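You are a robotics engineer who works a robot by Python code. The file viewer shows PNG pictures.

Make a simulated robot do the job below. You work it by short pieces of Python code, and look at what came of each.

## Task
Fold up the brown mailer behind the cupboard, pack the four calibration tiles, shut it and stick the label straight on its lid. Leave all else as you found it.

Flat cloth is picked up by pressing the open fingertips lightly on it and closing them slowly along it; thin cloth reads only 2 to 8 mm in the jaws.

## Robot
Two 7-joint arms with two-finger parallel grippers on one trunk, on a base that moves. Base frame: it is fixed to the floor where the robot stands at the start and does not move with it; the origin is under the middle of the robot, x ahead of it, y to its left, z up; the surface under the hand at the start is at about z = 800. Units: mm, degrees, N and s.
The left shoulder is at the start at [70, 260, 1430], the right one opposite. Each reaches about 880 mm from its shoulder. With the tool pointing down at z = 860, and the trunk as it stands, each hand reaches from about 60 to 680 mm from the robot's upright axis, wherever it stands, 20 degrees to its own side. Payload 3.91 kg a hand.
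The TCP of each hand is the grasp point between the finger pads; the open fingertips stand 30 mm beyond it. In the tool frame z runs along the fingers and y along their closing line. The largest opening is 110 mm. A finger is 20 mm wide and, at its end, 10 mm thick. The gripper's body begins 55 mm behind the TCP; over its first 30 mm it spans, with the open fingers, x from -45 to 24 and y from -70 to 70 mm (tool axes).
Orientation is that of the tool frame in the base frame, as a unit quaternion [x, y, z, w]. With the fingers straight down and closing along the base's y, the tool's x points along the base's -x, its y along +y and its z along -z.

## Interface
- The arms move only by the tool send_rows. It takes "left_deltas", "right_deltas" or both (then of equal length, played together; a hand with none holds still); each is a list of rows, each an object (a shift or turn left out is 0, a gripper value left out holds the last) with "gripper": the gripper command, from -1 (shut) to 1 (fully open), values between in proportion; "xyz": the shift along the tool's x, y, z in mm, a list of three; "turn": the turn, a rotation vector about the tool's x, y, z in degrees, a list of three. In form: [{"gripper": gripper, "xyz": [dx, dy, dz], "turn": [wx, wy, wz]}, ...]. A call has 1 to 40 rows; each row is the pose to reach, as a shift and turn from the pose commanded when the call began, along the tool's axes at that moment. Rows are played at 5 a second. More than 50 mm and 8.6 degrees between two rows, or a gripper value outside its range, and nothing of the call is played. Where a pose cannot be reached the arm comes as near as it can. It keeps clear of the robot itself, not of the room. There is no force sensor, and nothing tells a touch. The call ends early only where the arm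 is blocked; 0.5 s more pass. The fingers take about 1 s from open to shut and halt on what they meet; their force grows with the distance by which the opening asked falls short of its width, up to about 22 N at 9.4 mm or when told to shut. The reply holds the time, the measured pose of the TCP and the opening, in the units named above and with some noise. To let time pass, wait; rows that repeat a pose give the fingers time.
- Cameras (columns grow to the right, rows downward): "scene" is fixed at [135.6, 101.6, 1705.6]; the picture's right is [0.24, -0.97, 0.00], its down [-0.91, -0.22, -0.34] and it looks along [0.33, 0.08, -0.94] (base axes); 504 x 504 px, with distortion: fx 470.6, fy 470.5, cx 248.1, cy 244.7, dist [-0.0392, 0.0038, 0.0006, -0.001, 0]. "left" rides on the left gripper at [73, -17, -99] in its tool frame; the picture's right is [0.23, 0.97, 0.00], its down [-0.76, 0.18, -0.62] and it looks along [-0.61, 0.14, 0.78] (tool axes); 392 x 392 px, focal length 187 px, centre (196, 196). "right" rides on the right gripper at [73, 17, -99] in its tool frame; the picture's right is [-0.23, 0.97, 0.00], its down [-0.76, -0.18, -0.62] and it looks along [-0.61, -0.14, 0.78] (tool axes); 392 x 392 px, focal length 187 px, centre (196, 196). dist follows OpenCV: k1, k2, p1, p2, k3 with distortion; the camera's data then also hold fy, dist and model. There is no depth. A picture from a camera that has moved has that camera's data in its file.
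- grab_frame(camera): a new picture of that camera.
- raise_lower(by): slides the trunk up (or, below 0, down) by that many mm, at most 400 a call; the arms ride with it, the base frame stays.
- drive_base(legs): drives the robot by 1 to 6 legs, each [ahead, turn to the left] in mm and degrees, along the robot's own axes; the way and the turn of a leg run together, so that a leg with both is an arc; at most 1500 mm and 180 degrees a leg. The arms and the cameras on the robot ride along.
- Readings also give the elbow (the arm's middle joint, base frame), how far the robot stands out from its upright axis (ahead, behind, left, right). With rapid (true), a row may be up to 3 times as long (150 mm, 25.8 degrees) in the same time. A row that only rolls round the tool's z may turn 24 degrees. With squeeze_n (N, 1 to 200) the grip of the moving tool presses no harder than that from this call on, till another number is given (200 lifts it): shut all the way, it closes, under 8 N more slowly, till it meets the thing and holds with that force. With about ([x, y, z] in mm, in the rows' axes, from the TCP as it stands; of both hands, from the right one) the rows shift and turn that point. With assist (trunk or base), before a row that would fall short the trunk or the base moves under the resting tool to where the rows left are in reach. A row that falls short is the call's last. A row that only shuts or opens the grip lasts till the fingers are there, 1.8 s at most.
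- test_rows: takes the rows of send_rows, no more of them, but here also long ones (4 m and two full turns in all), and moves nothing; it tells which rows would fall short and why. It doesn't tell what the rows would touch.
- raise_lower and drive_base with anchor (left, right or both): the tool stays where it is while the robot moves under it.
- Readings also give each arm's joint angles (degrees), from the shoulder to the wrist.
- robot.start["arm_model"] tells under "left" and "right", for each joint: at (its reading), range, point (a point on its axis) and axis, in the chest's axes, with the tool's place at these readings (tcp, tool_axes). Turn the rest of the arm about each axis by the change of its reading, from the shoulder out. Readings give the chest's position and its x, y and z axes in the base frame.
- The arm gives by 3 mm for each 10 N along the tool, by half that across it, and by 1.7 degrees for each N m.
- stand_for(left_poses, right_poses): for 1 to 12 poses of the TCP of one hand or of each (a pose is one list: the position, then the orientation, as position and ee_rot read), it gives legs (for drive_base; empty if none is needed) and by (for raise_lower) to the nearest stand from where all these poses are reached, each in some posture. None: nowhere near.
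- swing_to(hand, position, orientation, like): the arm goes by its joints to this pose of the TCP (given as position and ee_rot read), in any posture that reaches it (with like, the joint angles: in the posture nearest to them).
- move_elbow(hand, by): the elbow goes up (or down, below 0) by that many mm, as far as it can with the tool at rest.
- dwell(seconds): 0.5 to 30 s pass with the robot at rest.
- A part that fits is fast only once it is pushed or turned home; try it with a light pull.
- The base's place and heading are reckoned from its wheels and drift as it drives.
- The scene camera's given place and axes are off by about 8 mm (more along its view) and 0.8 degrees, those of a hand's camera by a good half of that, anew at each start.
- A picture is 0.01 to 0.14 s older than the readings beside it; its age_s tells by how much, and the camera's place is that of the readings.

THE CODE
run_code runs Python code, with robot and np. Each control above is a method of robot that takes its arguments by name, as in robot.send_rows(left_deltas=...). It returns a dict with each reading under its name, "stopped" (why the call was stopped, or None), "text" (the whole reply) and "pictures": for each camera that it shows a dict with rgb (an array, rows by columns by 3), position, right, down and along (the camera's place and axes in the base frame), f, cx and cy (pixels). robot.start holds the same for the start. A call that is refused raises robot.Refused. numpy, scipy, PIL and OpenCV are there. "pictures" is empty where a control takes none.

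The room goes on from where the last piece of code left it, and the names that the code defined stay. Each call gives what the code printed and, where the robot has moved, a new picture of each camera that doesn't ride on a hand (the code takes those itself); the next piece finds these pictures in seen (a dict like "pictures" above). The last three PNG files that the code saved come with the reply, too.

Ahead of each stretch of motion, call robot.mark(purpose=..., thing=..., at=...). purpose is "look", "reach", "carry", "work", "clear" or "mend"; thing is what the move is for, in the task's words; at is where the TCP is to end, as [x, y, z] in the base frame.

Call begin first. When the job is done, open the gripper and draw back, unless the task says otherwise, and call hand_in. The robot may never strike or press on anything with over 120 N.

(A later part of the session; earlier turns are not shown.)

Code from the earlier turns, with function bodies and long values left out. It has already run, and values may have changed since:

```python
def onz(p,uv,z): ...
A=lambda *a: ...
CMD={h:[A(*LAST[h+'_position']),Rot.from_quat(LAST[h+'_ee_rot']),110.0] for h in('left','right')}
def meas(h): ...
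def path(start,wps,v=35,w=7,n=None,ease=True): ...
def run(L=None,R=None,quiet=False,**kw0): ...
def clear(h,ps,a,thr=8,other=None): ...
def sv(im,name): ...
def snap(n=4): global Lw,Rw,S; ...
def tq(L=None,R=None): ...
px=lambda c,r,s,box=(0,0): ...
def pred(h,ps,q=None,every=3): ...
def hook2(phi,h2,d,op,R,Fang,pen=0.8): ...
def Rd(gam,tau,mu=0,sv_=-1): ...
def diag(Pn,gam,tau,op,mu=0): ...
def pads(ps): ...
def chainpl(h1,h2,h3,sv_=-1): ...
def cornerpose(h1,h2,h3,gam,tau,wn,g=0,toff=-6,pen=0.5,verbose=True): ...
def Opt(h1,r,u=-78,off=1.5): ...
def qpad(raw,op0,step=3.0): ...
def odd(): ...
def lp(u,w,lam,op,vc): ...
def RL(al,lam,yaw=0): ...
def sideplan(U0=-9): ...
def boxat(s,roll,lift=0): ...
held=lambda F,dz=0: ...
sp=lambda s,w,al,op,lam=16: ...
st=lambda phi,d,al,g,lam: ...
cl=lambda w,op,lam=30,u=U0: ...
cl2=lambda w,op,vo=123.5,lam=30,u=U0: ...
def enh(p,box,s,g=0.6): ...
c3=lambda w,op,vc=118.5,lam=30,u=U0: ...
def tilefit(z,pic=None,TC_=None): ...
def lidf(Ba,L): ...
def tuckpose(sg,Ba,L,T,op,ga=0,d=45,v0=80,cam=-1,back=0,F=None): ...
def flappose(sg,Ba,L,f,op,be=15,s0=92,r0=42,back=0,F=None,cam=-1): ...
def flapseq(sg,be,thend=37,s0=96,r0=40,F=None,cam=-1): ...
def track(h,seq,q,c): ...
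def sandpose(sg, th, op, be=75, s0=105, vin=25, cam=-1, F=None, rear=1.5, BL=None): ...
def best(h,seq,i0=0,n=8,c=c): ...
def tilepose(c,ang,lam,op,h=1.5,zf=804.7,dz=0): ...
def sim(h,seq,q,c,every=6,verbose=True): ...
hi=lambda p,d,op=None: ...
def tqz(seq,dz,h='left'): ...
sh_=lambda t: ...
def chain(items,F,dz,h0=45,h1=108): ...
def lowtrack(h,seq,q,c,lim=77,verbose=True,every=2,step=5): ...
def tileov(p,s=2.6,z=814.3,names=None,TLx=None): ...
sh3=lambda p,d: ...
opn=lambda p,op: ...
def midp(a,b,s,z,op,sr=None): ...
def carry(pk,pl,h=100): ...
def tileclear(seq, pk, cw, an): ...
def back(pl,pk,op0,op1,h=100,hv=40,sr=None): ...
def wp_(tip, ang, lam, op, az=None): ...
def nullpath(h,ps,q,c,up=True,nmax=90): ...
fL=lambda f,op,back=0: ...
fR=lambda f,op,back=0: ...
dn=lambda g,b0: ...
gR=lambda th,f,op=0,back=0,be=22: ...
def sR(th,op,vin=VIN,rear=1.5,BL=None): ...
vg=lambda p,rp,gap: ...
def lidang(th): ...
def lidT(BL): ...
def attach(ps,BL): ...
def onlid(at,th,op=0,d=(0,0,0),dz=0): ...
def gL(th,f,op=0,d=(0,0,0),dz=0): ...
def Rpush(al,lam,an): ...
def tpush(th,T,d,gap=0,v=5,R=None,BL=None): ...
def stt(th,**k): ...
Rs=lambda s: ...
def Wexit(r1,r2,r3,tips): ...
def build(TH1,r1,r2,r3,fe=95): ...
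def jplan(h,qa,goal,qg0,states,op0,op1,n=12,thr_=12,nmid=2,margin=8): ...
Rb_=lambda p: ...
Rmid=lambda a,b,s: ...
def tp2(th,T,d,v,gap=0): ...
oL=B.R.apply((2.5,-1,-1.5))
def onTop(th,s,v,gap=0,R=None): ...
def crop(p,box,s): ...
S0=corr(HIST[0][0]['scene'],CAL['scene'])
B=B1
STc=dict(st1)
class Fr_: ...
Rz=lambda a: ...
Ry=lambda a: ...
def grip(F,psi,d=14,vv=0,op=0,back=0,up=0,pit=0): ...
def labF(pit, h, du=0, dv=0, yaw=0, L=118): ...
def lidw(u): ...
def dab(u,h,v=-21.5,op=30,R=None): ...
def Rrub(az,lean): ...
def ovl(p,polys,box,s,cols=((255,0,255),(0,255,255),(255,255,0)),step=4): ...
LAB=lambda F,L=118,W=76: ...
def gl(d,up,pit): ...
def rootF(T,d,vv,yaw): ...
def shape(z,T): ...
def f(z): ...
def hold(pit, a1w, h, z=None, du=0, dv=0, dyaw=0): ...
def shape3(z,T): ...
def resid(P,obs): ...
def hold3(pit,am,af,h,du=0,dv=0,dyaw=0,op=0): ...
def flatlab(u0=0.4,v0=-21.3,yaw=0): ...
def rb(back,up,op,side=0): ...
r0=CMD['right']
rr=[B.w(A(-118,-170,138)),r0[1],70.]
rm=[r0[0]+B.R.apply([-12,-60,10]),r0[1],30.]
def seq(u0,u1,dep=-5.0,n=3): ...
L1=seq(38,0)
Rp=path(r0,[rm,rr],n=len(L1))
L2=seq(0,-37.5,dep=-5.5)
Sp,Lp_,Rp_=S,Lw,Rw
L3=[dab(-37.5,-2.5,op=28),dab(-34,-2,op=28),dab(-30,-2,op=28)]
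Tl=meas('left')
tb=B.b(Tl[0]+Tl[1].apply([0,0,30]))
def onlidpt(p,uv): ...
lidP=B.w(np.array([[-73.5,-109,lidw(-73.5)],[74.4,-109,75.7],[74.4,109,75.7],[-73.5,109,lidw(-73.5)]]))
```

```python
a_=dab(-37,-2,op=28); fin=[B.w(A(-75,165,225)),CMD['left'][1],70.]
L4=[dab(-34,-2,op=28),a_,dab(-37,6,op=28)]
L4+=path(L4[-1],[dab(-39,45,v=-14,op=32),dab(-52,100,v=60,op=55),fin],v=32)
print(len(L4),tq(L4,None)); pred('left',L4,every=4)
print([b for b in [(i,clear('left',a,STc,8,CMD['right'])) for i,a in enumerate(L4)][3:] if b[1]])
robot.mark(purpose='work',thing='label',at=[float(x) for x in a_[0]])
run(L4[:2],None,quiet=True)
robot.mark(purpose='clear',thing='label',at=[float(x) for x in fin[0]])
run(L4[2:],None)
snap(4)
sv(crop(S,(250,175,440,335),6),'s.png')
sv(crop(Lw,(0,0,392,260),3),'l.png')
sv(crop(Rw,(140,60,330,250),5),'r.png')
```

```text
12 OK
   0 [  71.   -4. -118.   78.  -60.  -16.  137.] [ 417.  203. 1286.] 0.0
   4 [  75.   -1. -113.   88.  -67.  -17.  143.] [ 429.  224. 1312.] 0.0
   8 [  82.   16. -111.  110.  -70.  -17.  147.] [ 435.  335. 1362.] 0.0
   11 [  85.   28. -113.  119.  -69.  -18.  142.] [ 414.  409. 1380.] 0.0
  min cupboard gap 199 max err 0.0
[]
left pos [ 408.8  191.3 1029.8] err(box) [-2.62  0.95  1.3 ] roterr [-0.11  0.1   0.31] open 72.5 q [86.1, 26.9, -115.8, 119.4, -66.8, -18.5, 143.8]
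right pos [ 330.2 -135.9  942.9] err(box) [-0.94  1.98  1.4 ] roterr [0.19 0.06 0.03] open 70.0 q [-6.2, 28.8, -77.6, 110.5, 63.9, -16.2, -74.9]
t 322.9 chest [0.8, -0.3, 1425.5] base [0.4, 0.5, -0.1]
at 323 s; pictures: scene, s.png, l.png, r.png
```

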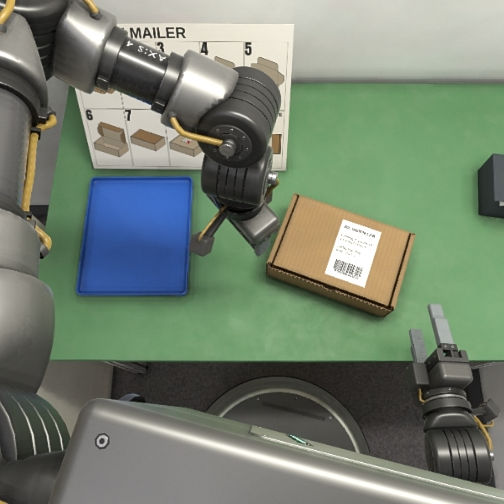

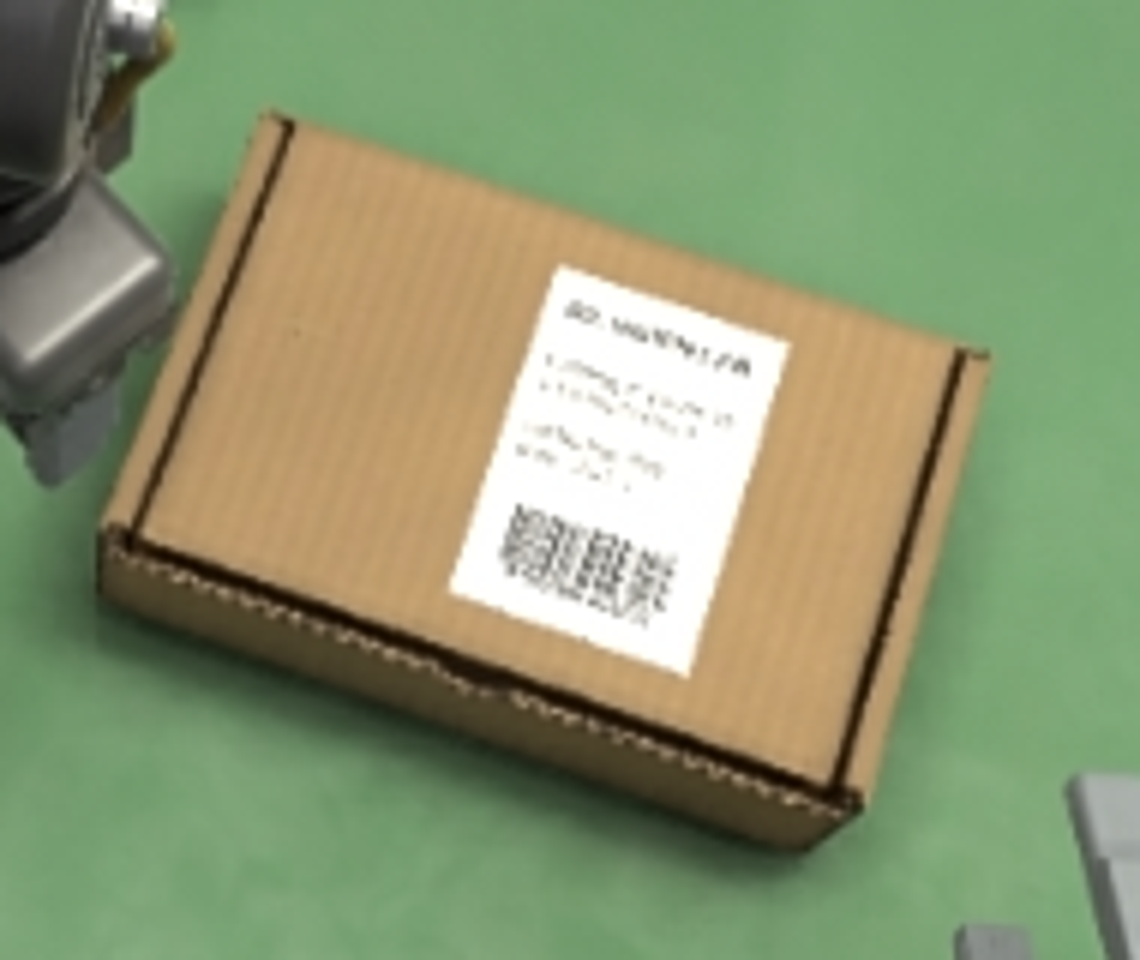

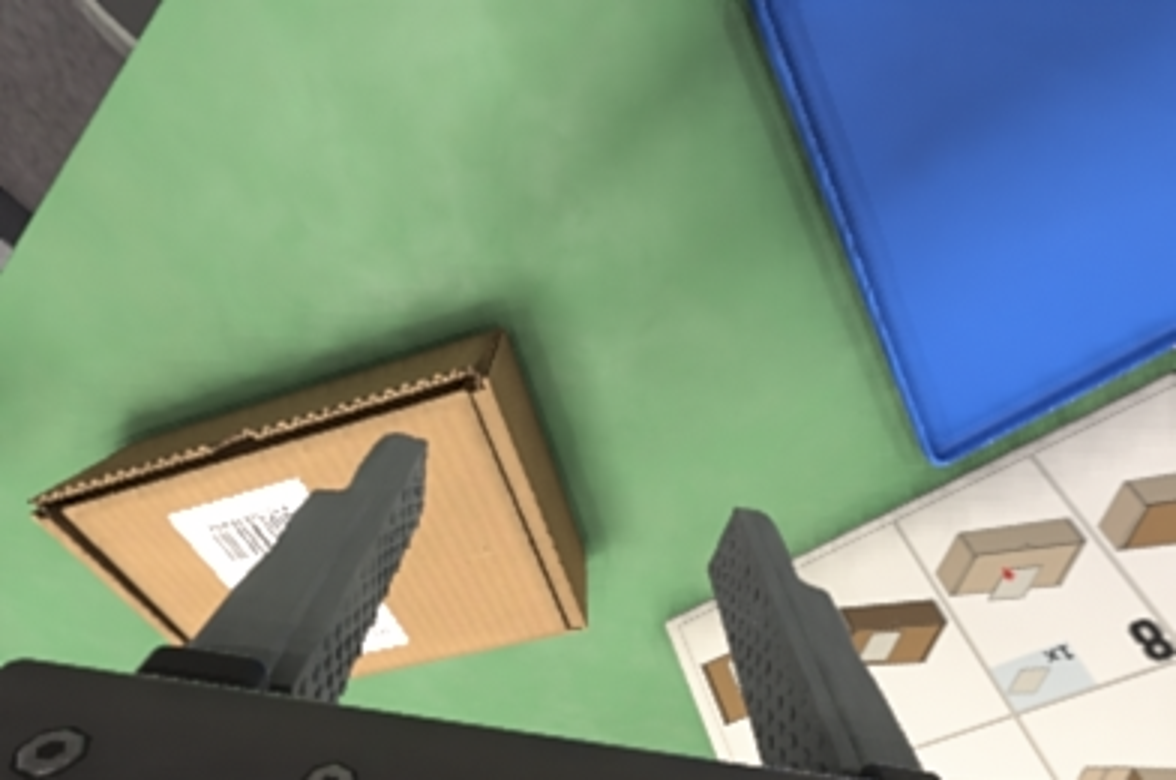

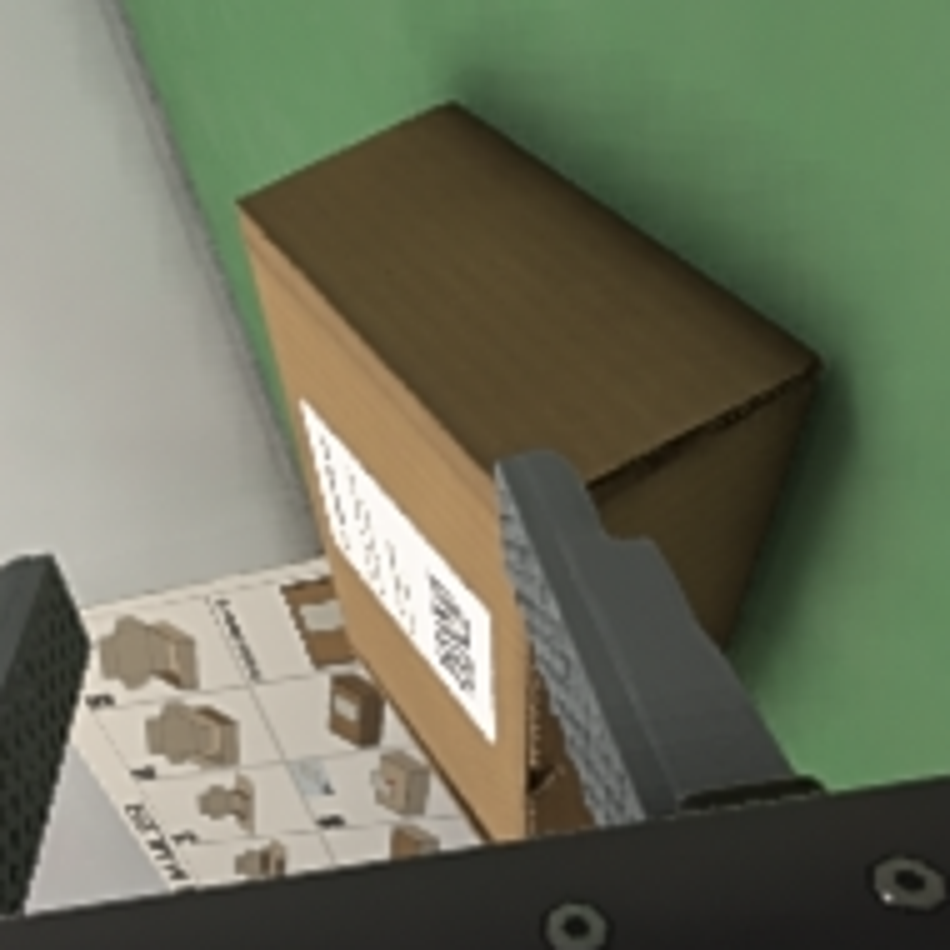

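```python
o_=(250,175)
lab=np.array([onlidpt(S,px(*uv,6,o_)) for uv in ((449,590),(558,264),(792,343),(688,677))])[:,:2]
lid=np.array([onlidpt(S,px(*uv,6,o_)) for uv in ((142,537),(296,124),(953,351),(830,783))])[:,:2]
def ang(P): 
    a=(P[1]+P[2]-P[0]-P[3]); b=(P[0]+P[1]-P[2]-P[3]); return np.degrees(np.arctan2(a[1],a[0])),np.degrees(np.arctan2(-b[0],b[1]))
print('label',lab.round(1).tolist(),np.round(ang(lab),2)); print('lid',lid.round(1).tolist(),np.round(ang(lid),2)); print('centre offset',(lab.mean(0)-lid.mean(0)).round(1))
sv(np.hstack([crop(S0,(0,0,504,400),1.5),crop(S,(0,0,504,400),1.5)]),'a.png')
for nm,a,b in (('sheet br',(292,172),(286,170)),): print(nm,onz(S0,A(*a),803).round(),onz(S,A(*b),803).round())
print(clear('left',CMD['left'],STc,60),clear('right',CMD['right'],STc,60))
```

```text
label [[-56.1, 16.6], [58.0, 16.6], [57.7, -60.4], [-57.1, -59.8]] [-0.14 -0.47]
lid [[-72.6, 110.6], [75.5, 110.5], [72.6, -108.8], [-73.7, -108.9]] [ 0.   -0.53]
centre offset [  0.2 -22.6]
sheet br [644. 146. 803.] [646. 160. 803.]
[] ['f+/F 50', 'f+/Fr 50', 'f+/L 59', 'f+/Or 46', 'f+/Ir 54']
at 323 s; pictures: a.png
```

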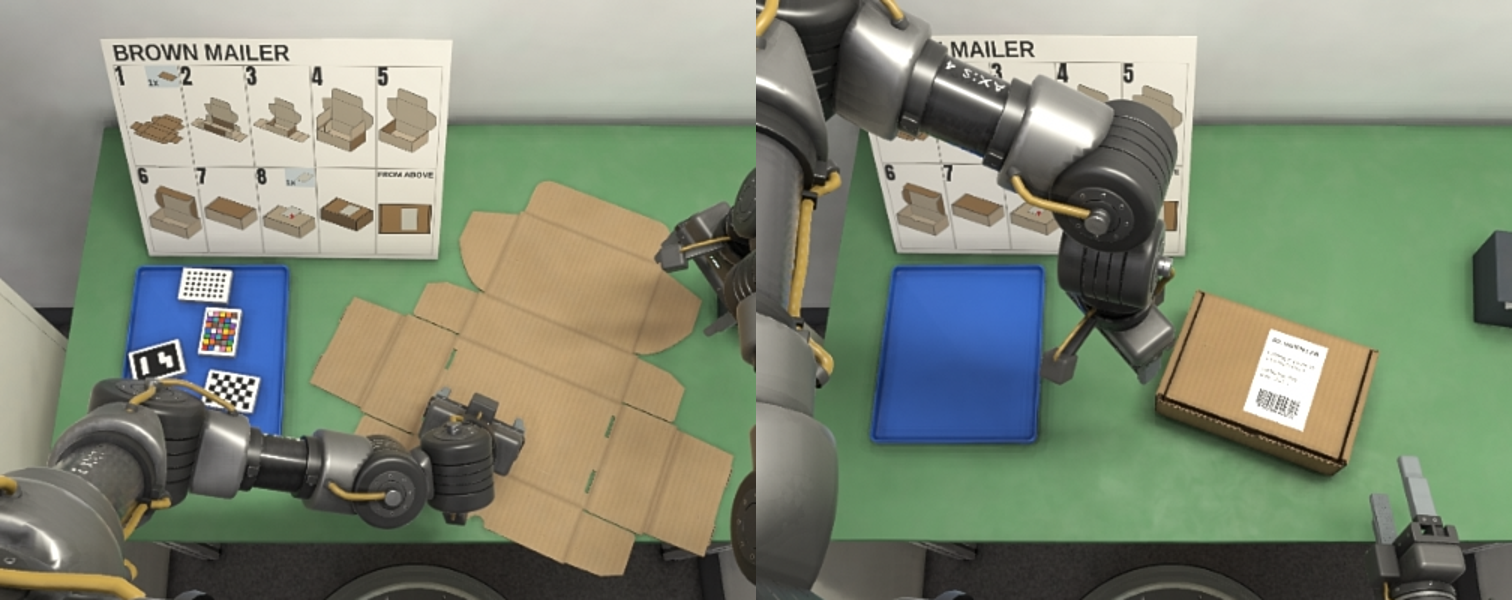

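```python
r0=CMD['right']; rf=[r0[0]+A(-10,-75,45),r0[1],90.]
Rp=path(r0,[rf],v=25); print(len(Rp),tq(None,Rp))
robot.mark(purpose='clear',thing='mailer',at=[float(x) for x in rf[0]])
run(None,Rp)
Sprev=S; snap(4)
print(clear('right',CMD['right'],STc,100))
d=np.abs(S['rgb'][195:320,275:418].astype(float)-Sprev['rgb'][195:320,275:418]); print('change',d.mean().round(1),np.percentile(d,99.5).round(1))
sv(crop(S,(250,175,440,335),6),'s.png')
```

```text
5 OK
left pos [ 407.7  190.4 1029.4] err(box) [-3.61 -0.07  0.9 ] roterr [-0.11  0.1   0.31] open 70.3 q [86.3, 26.9, -115.7, 119.7, -67.0, -18.3, 144.0]
right pos [ 318.5 -211.7  987.6] err(box) [-2.54  1.    1.1 ] roterr [0.37 0.26 0.29] open 90.1 q [-8.2, 42.3, -77.4, 123.8, 65.0, -16.8, -74.2]
t 324.3 chest [-0.2, -0.7, 1423.0] base [0.4, 0.5, -0.1]
[]
change 0.7 3.9
at 324 s; pictures: scene, s.png
```

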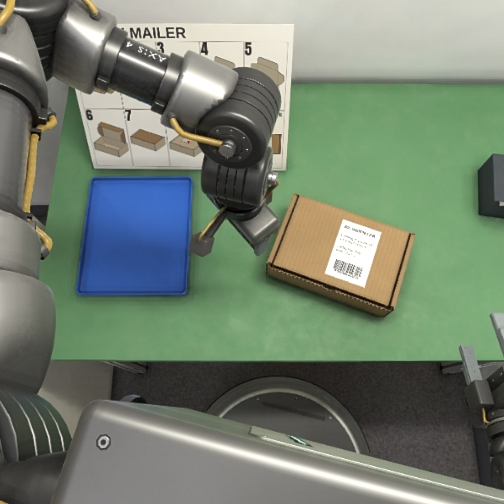

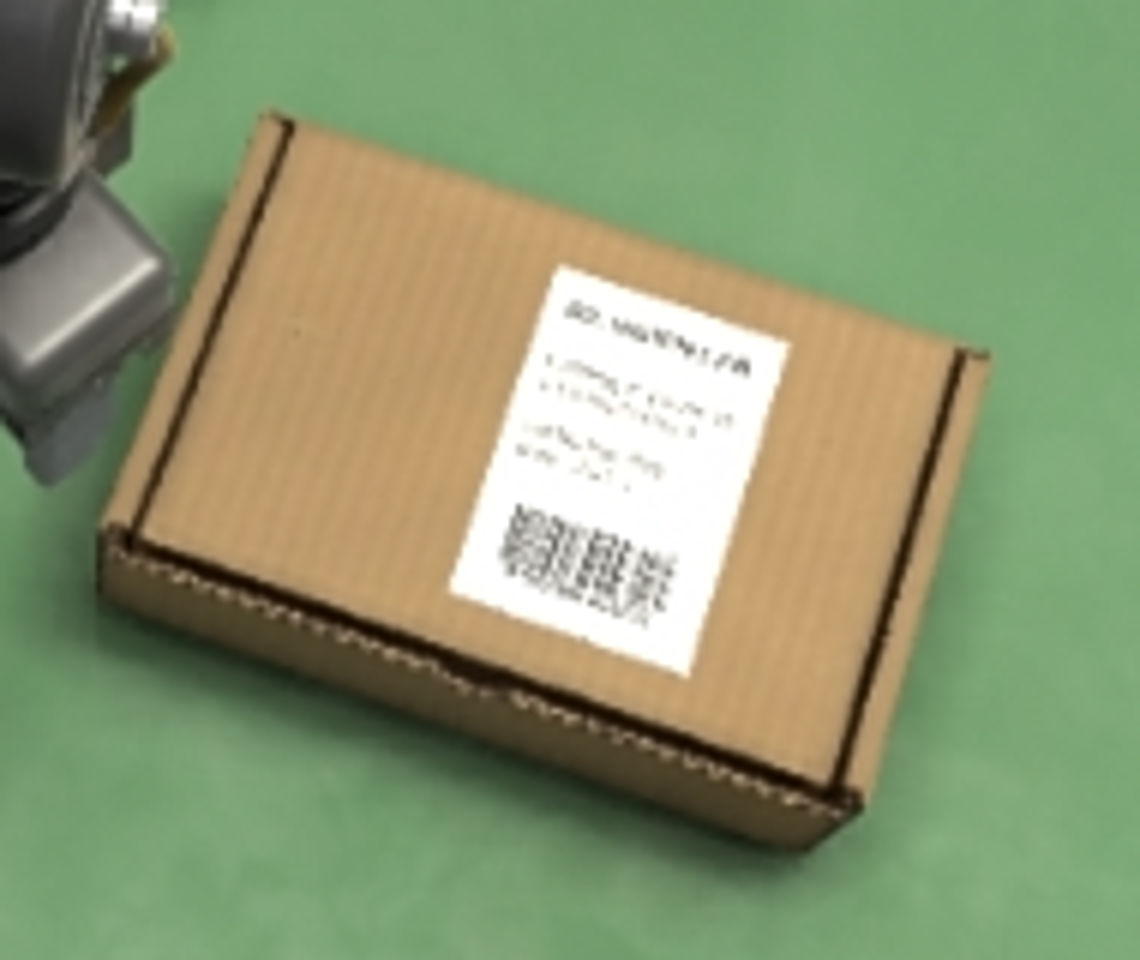

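Request:
hand_in()

```text
Handed in.
```

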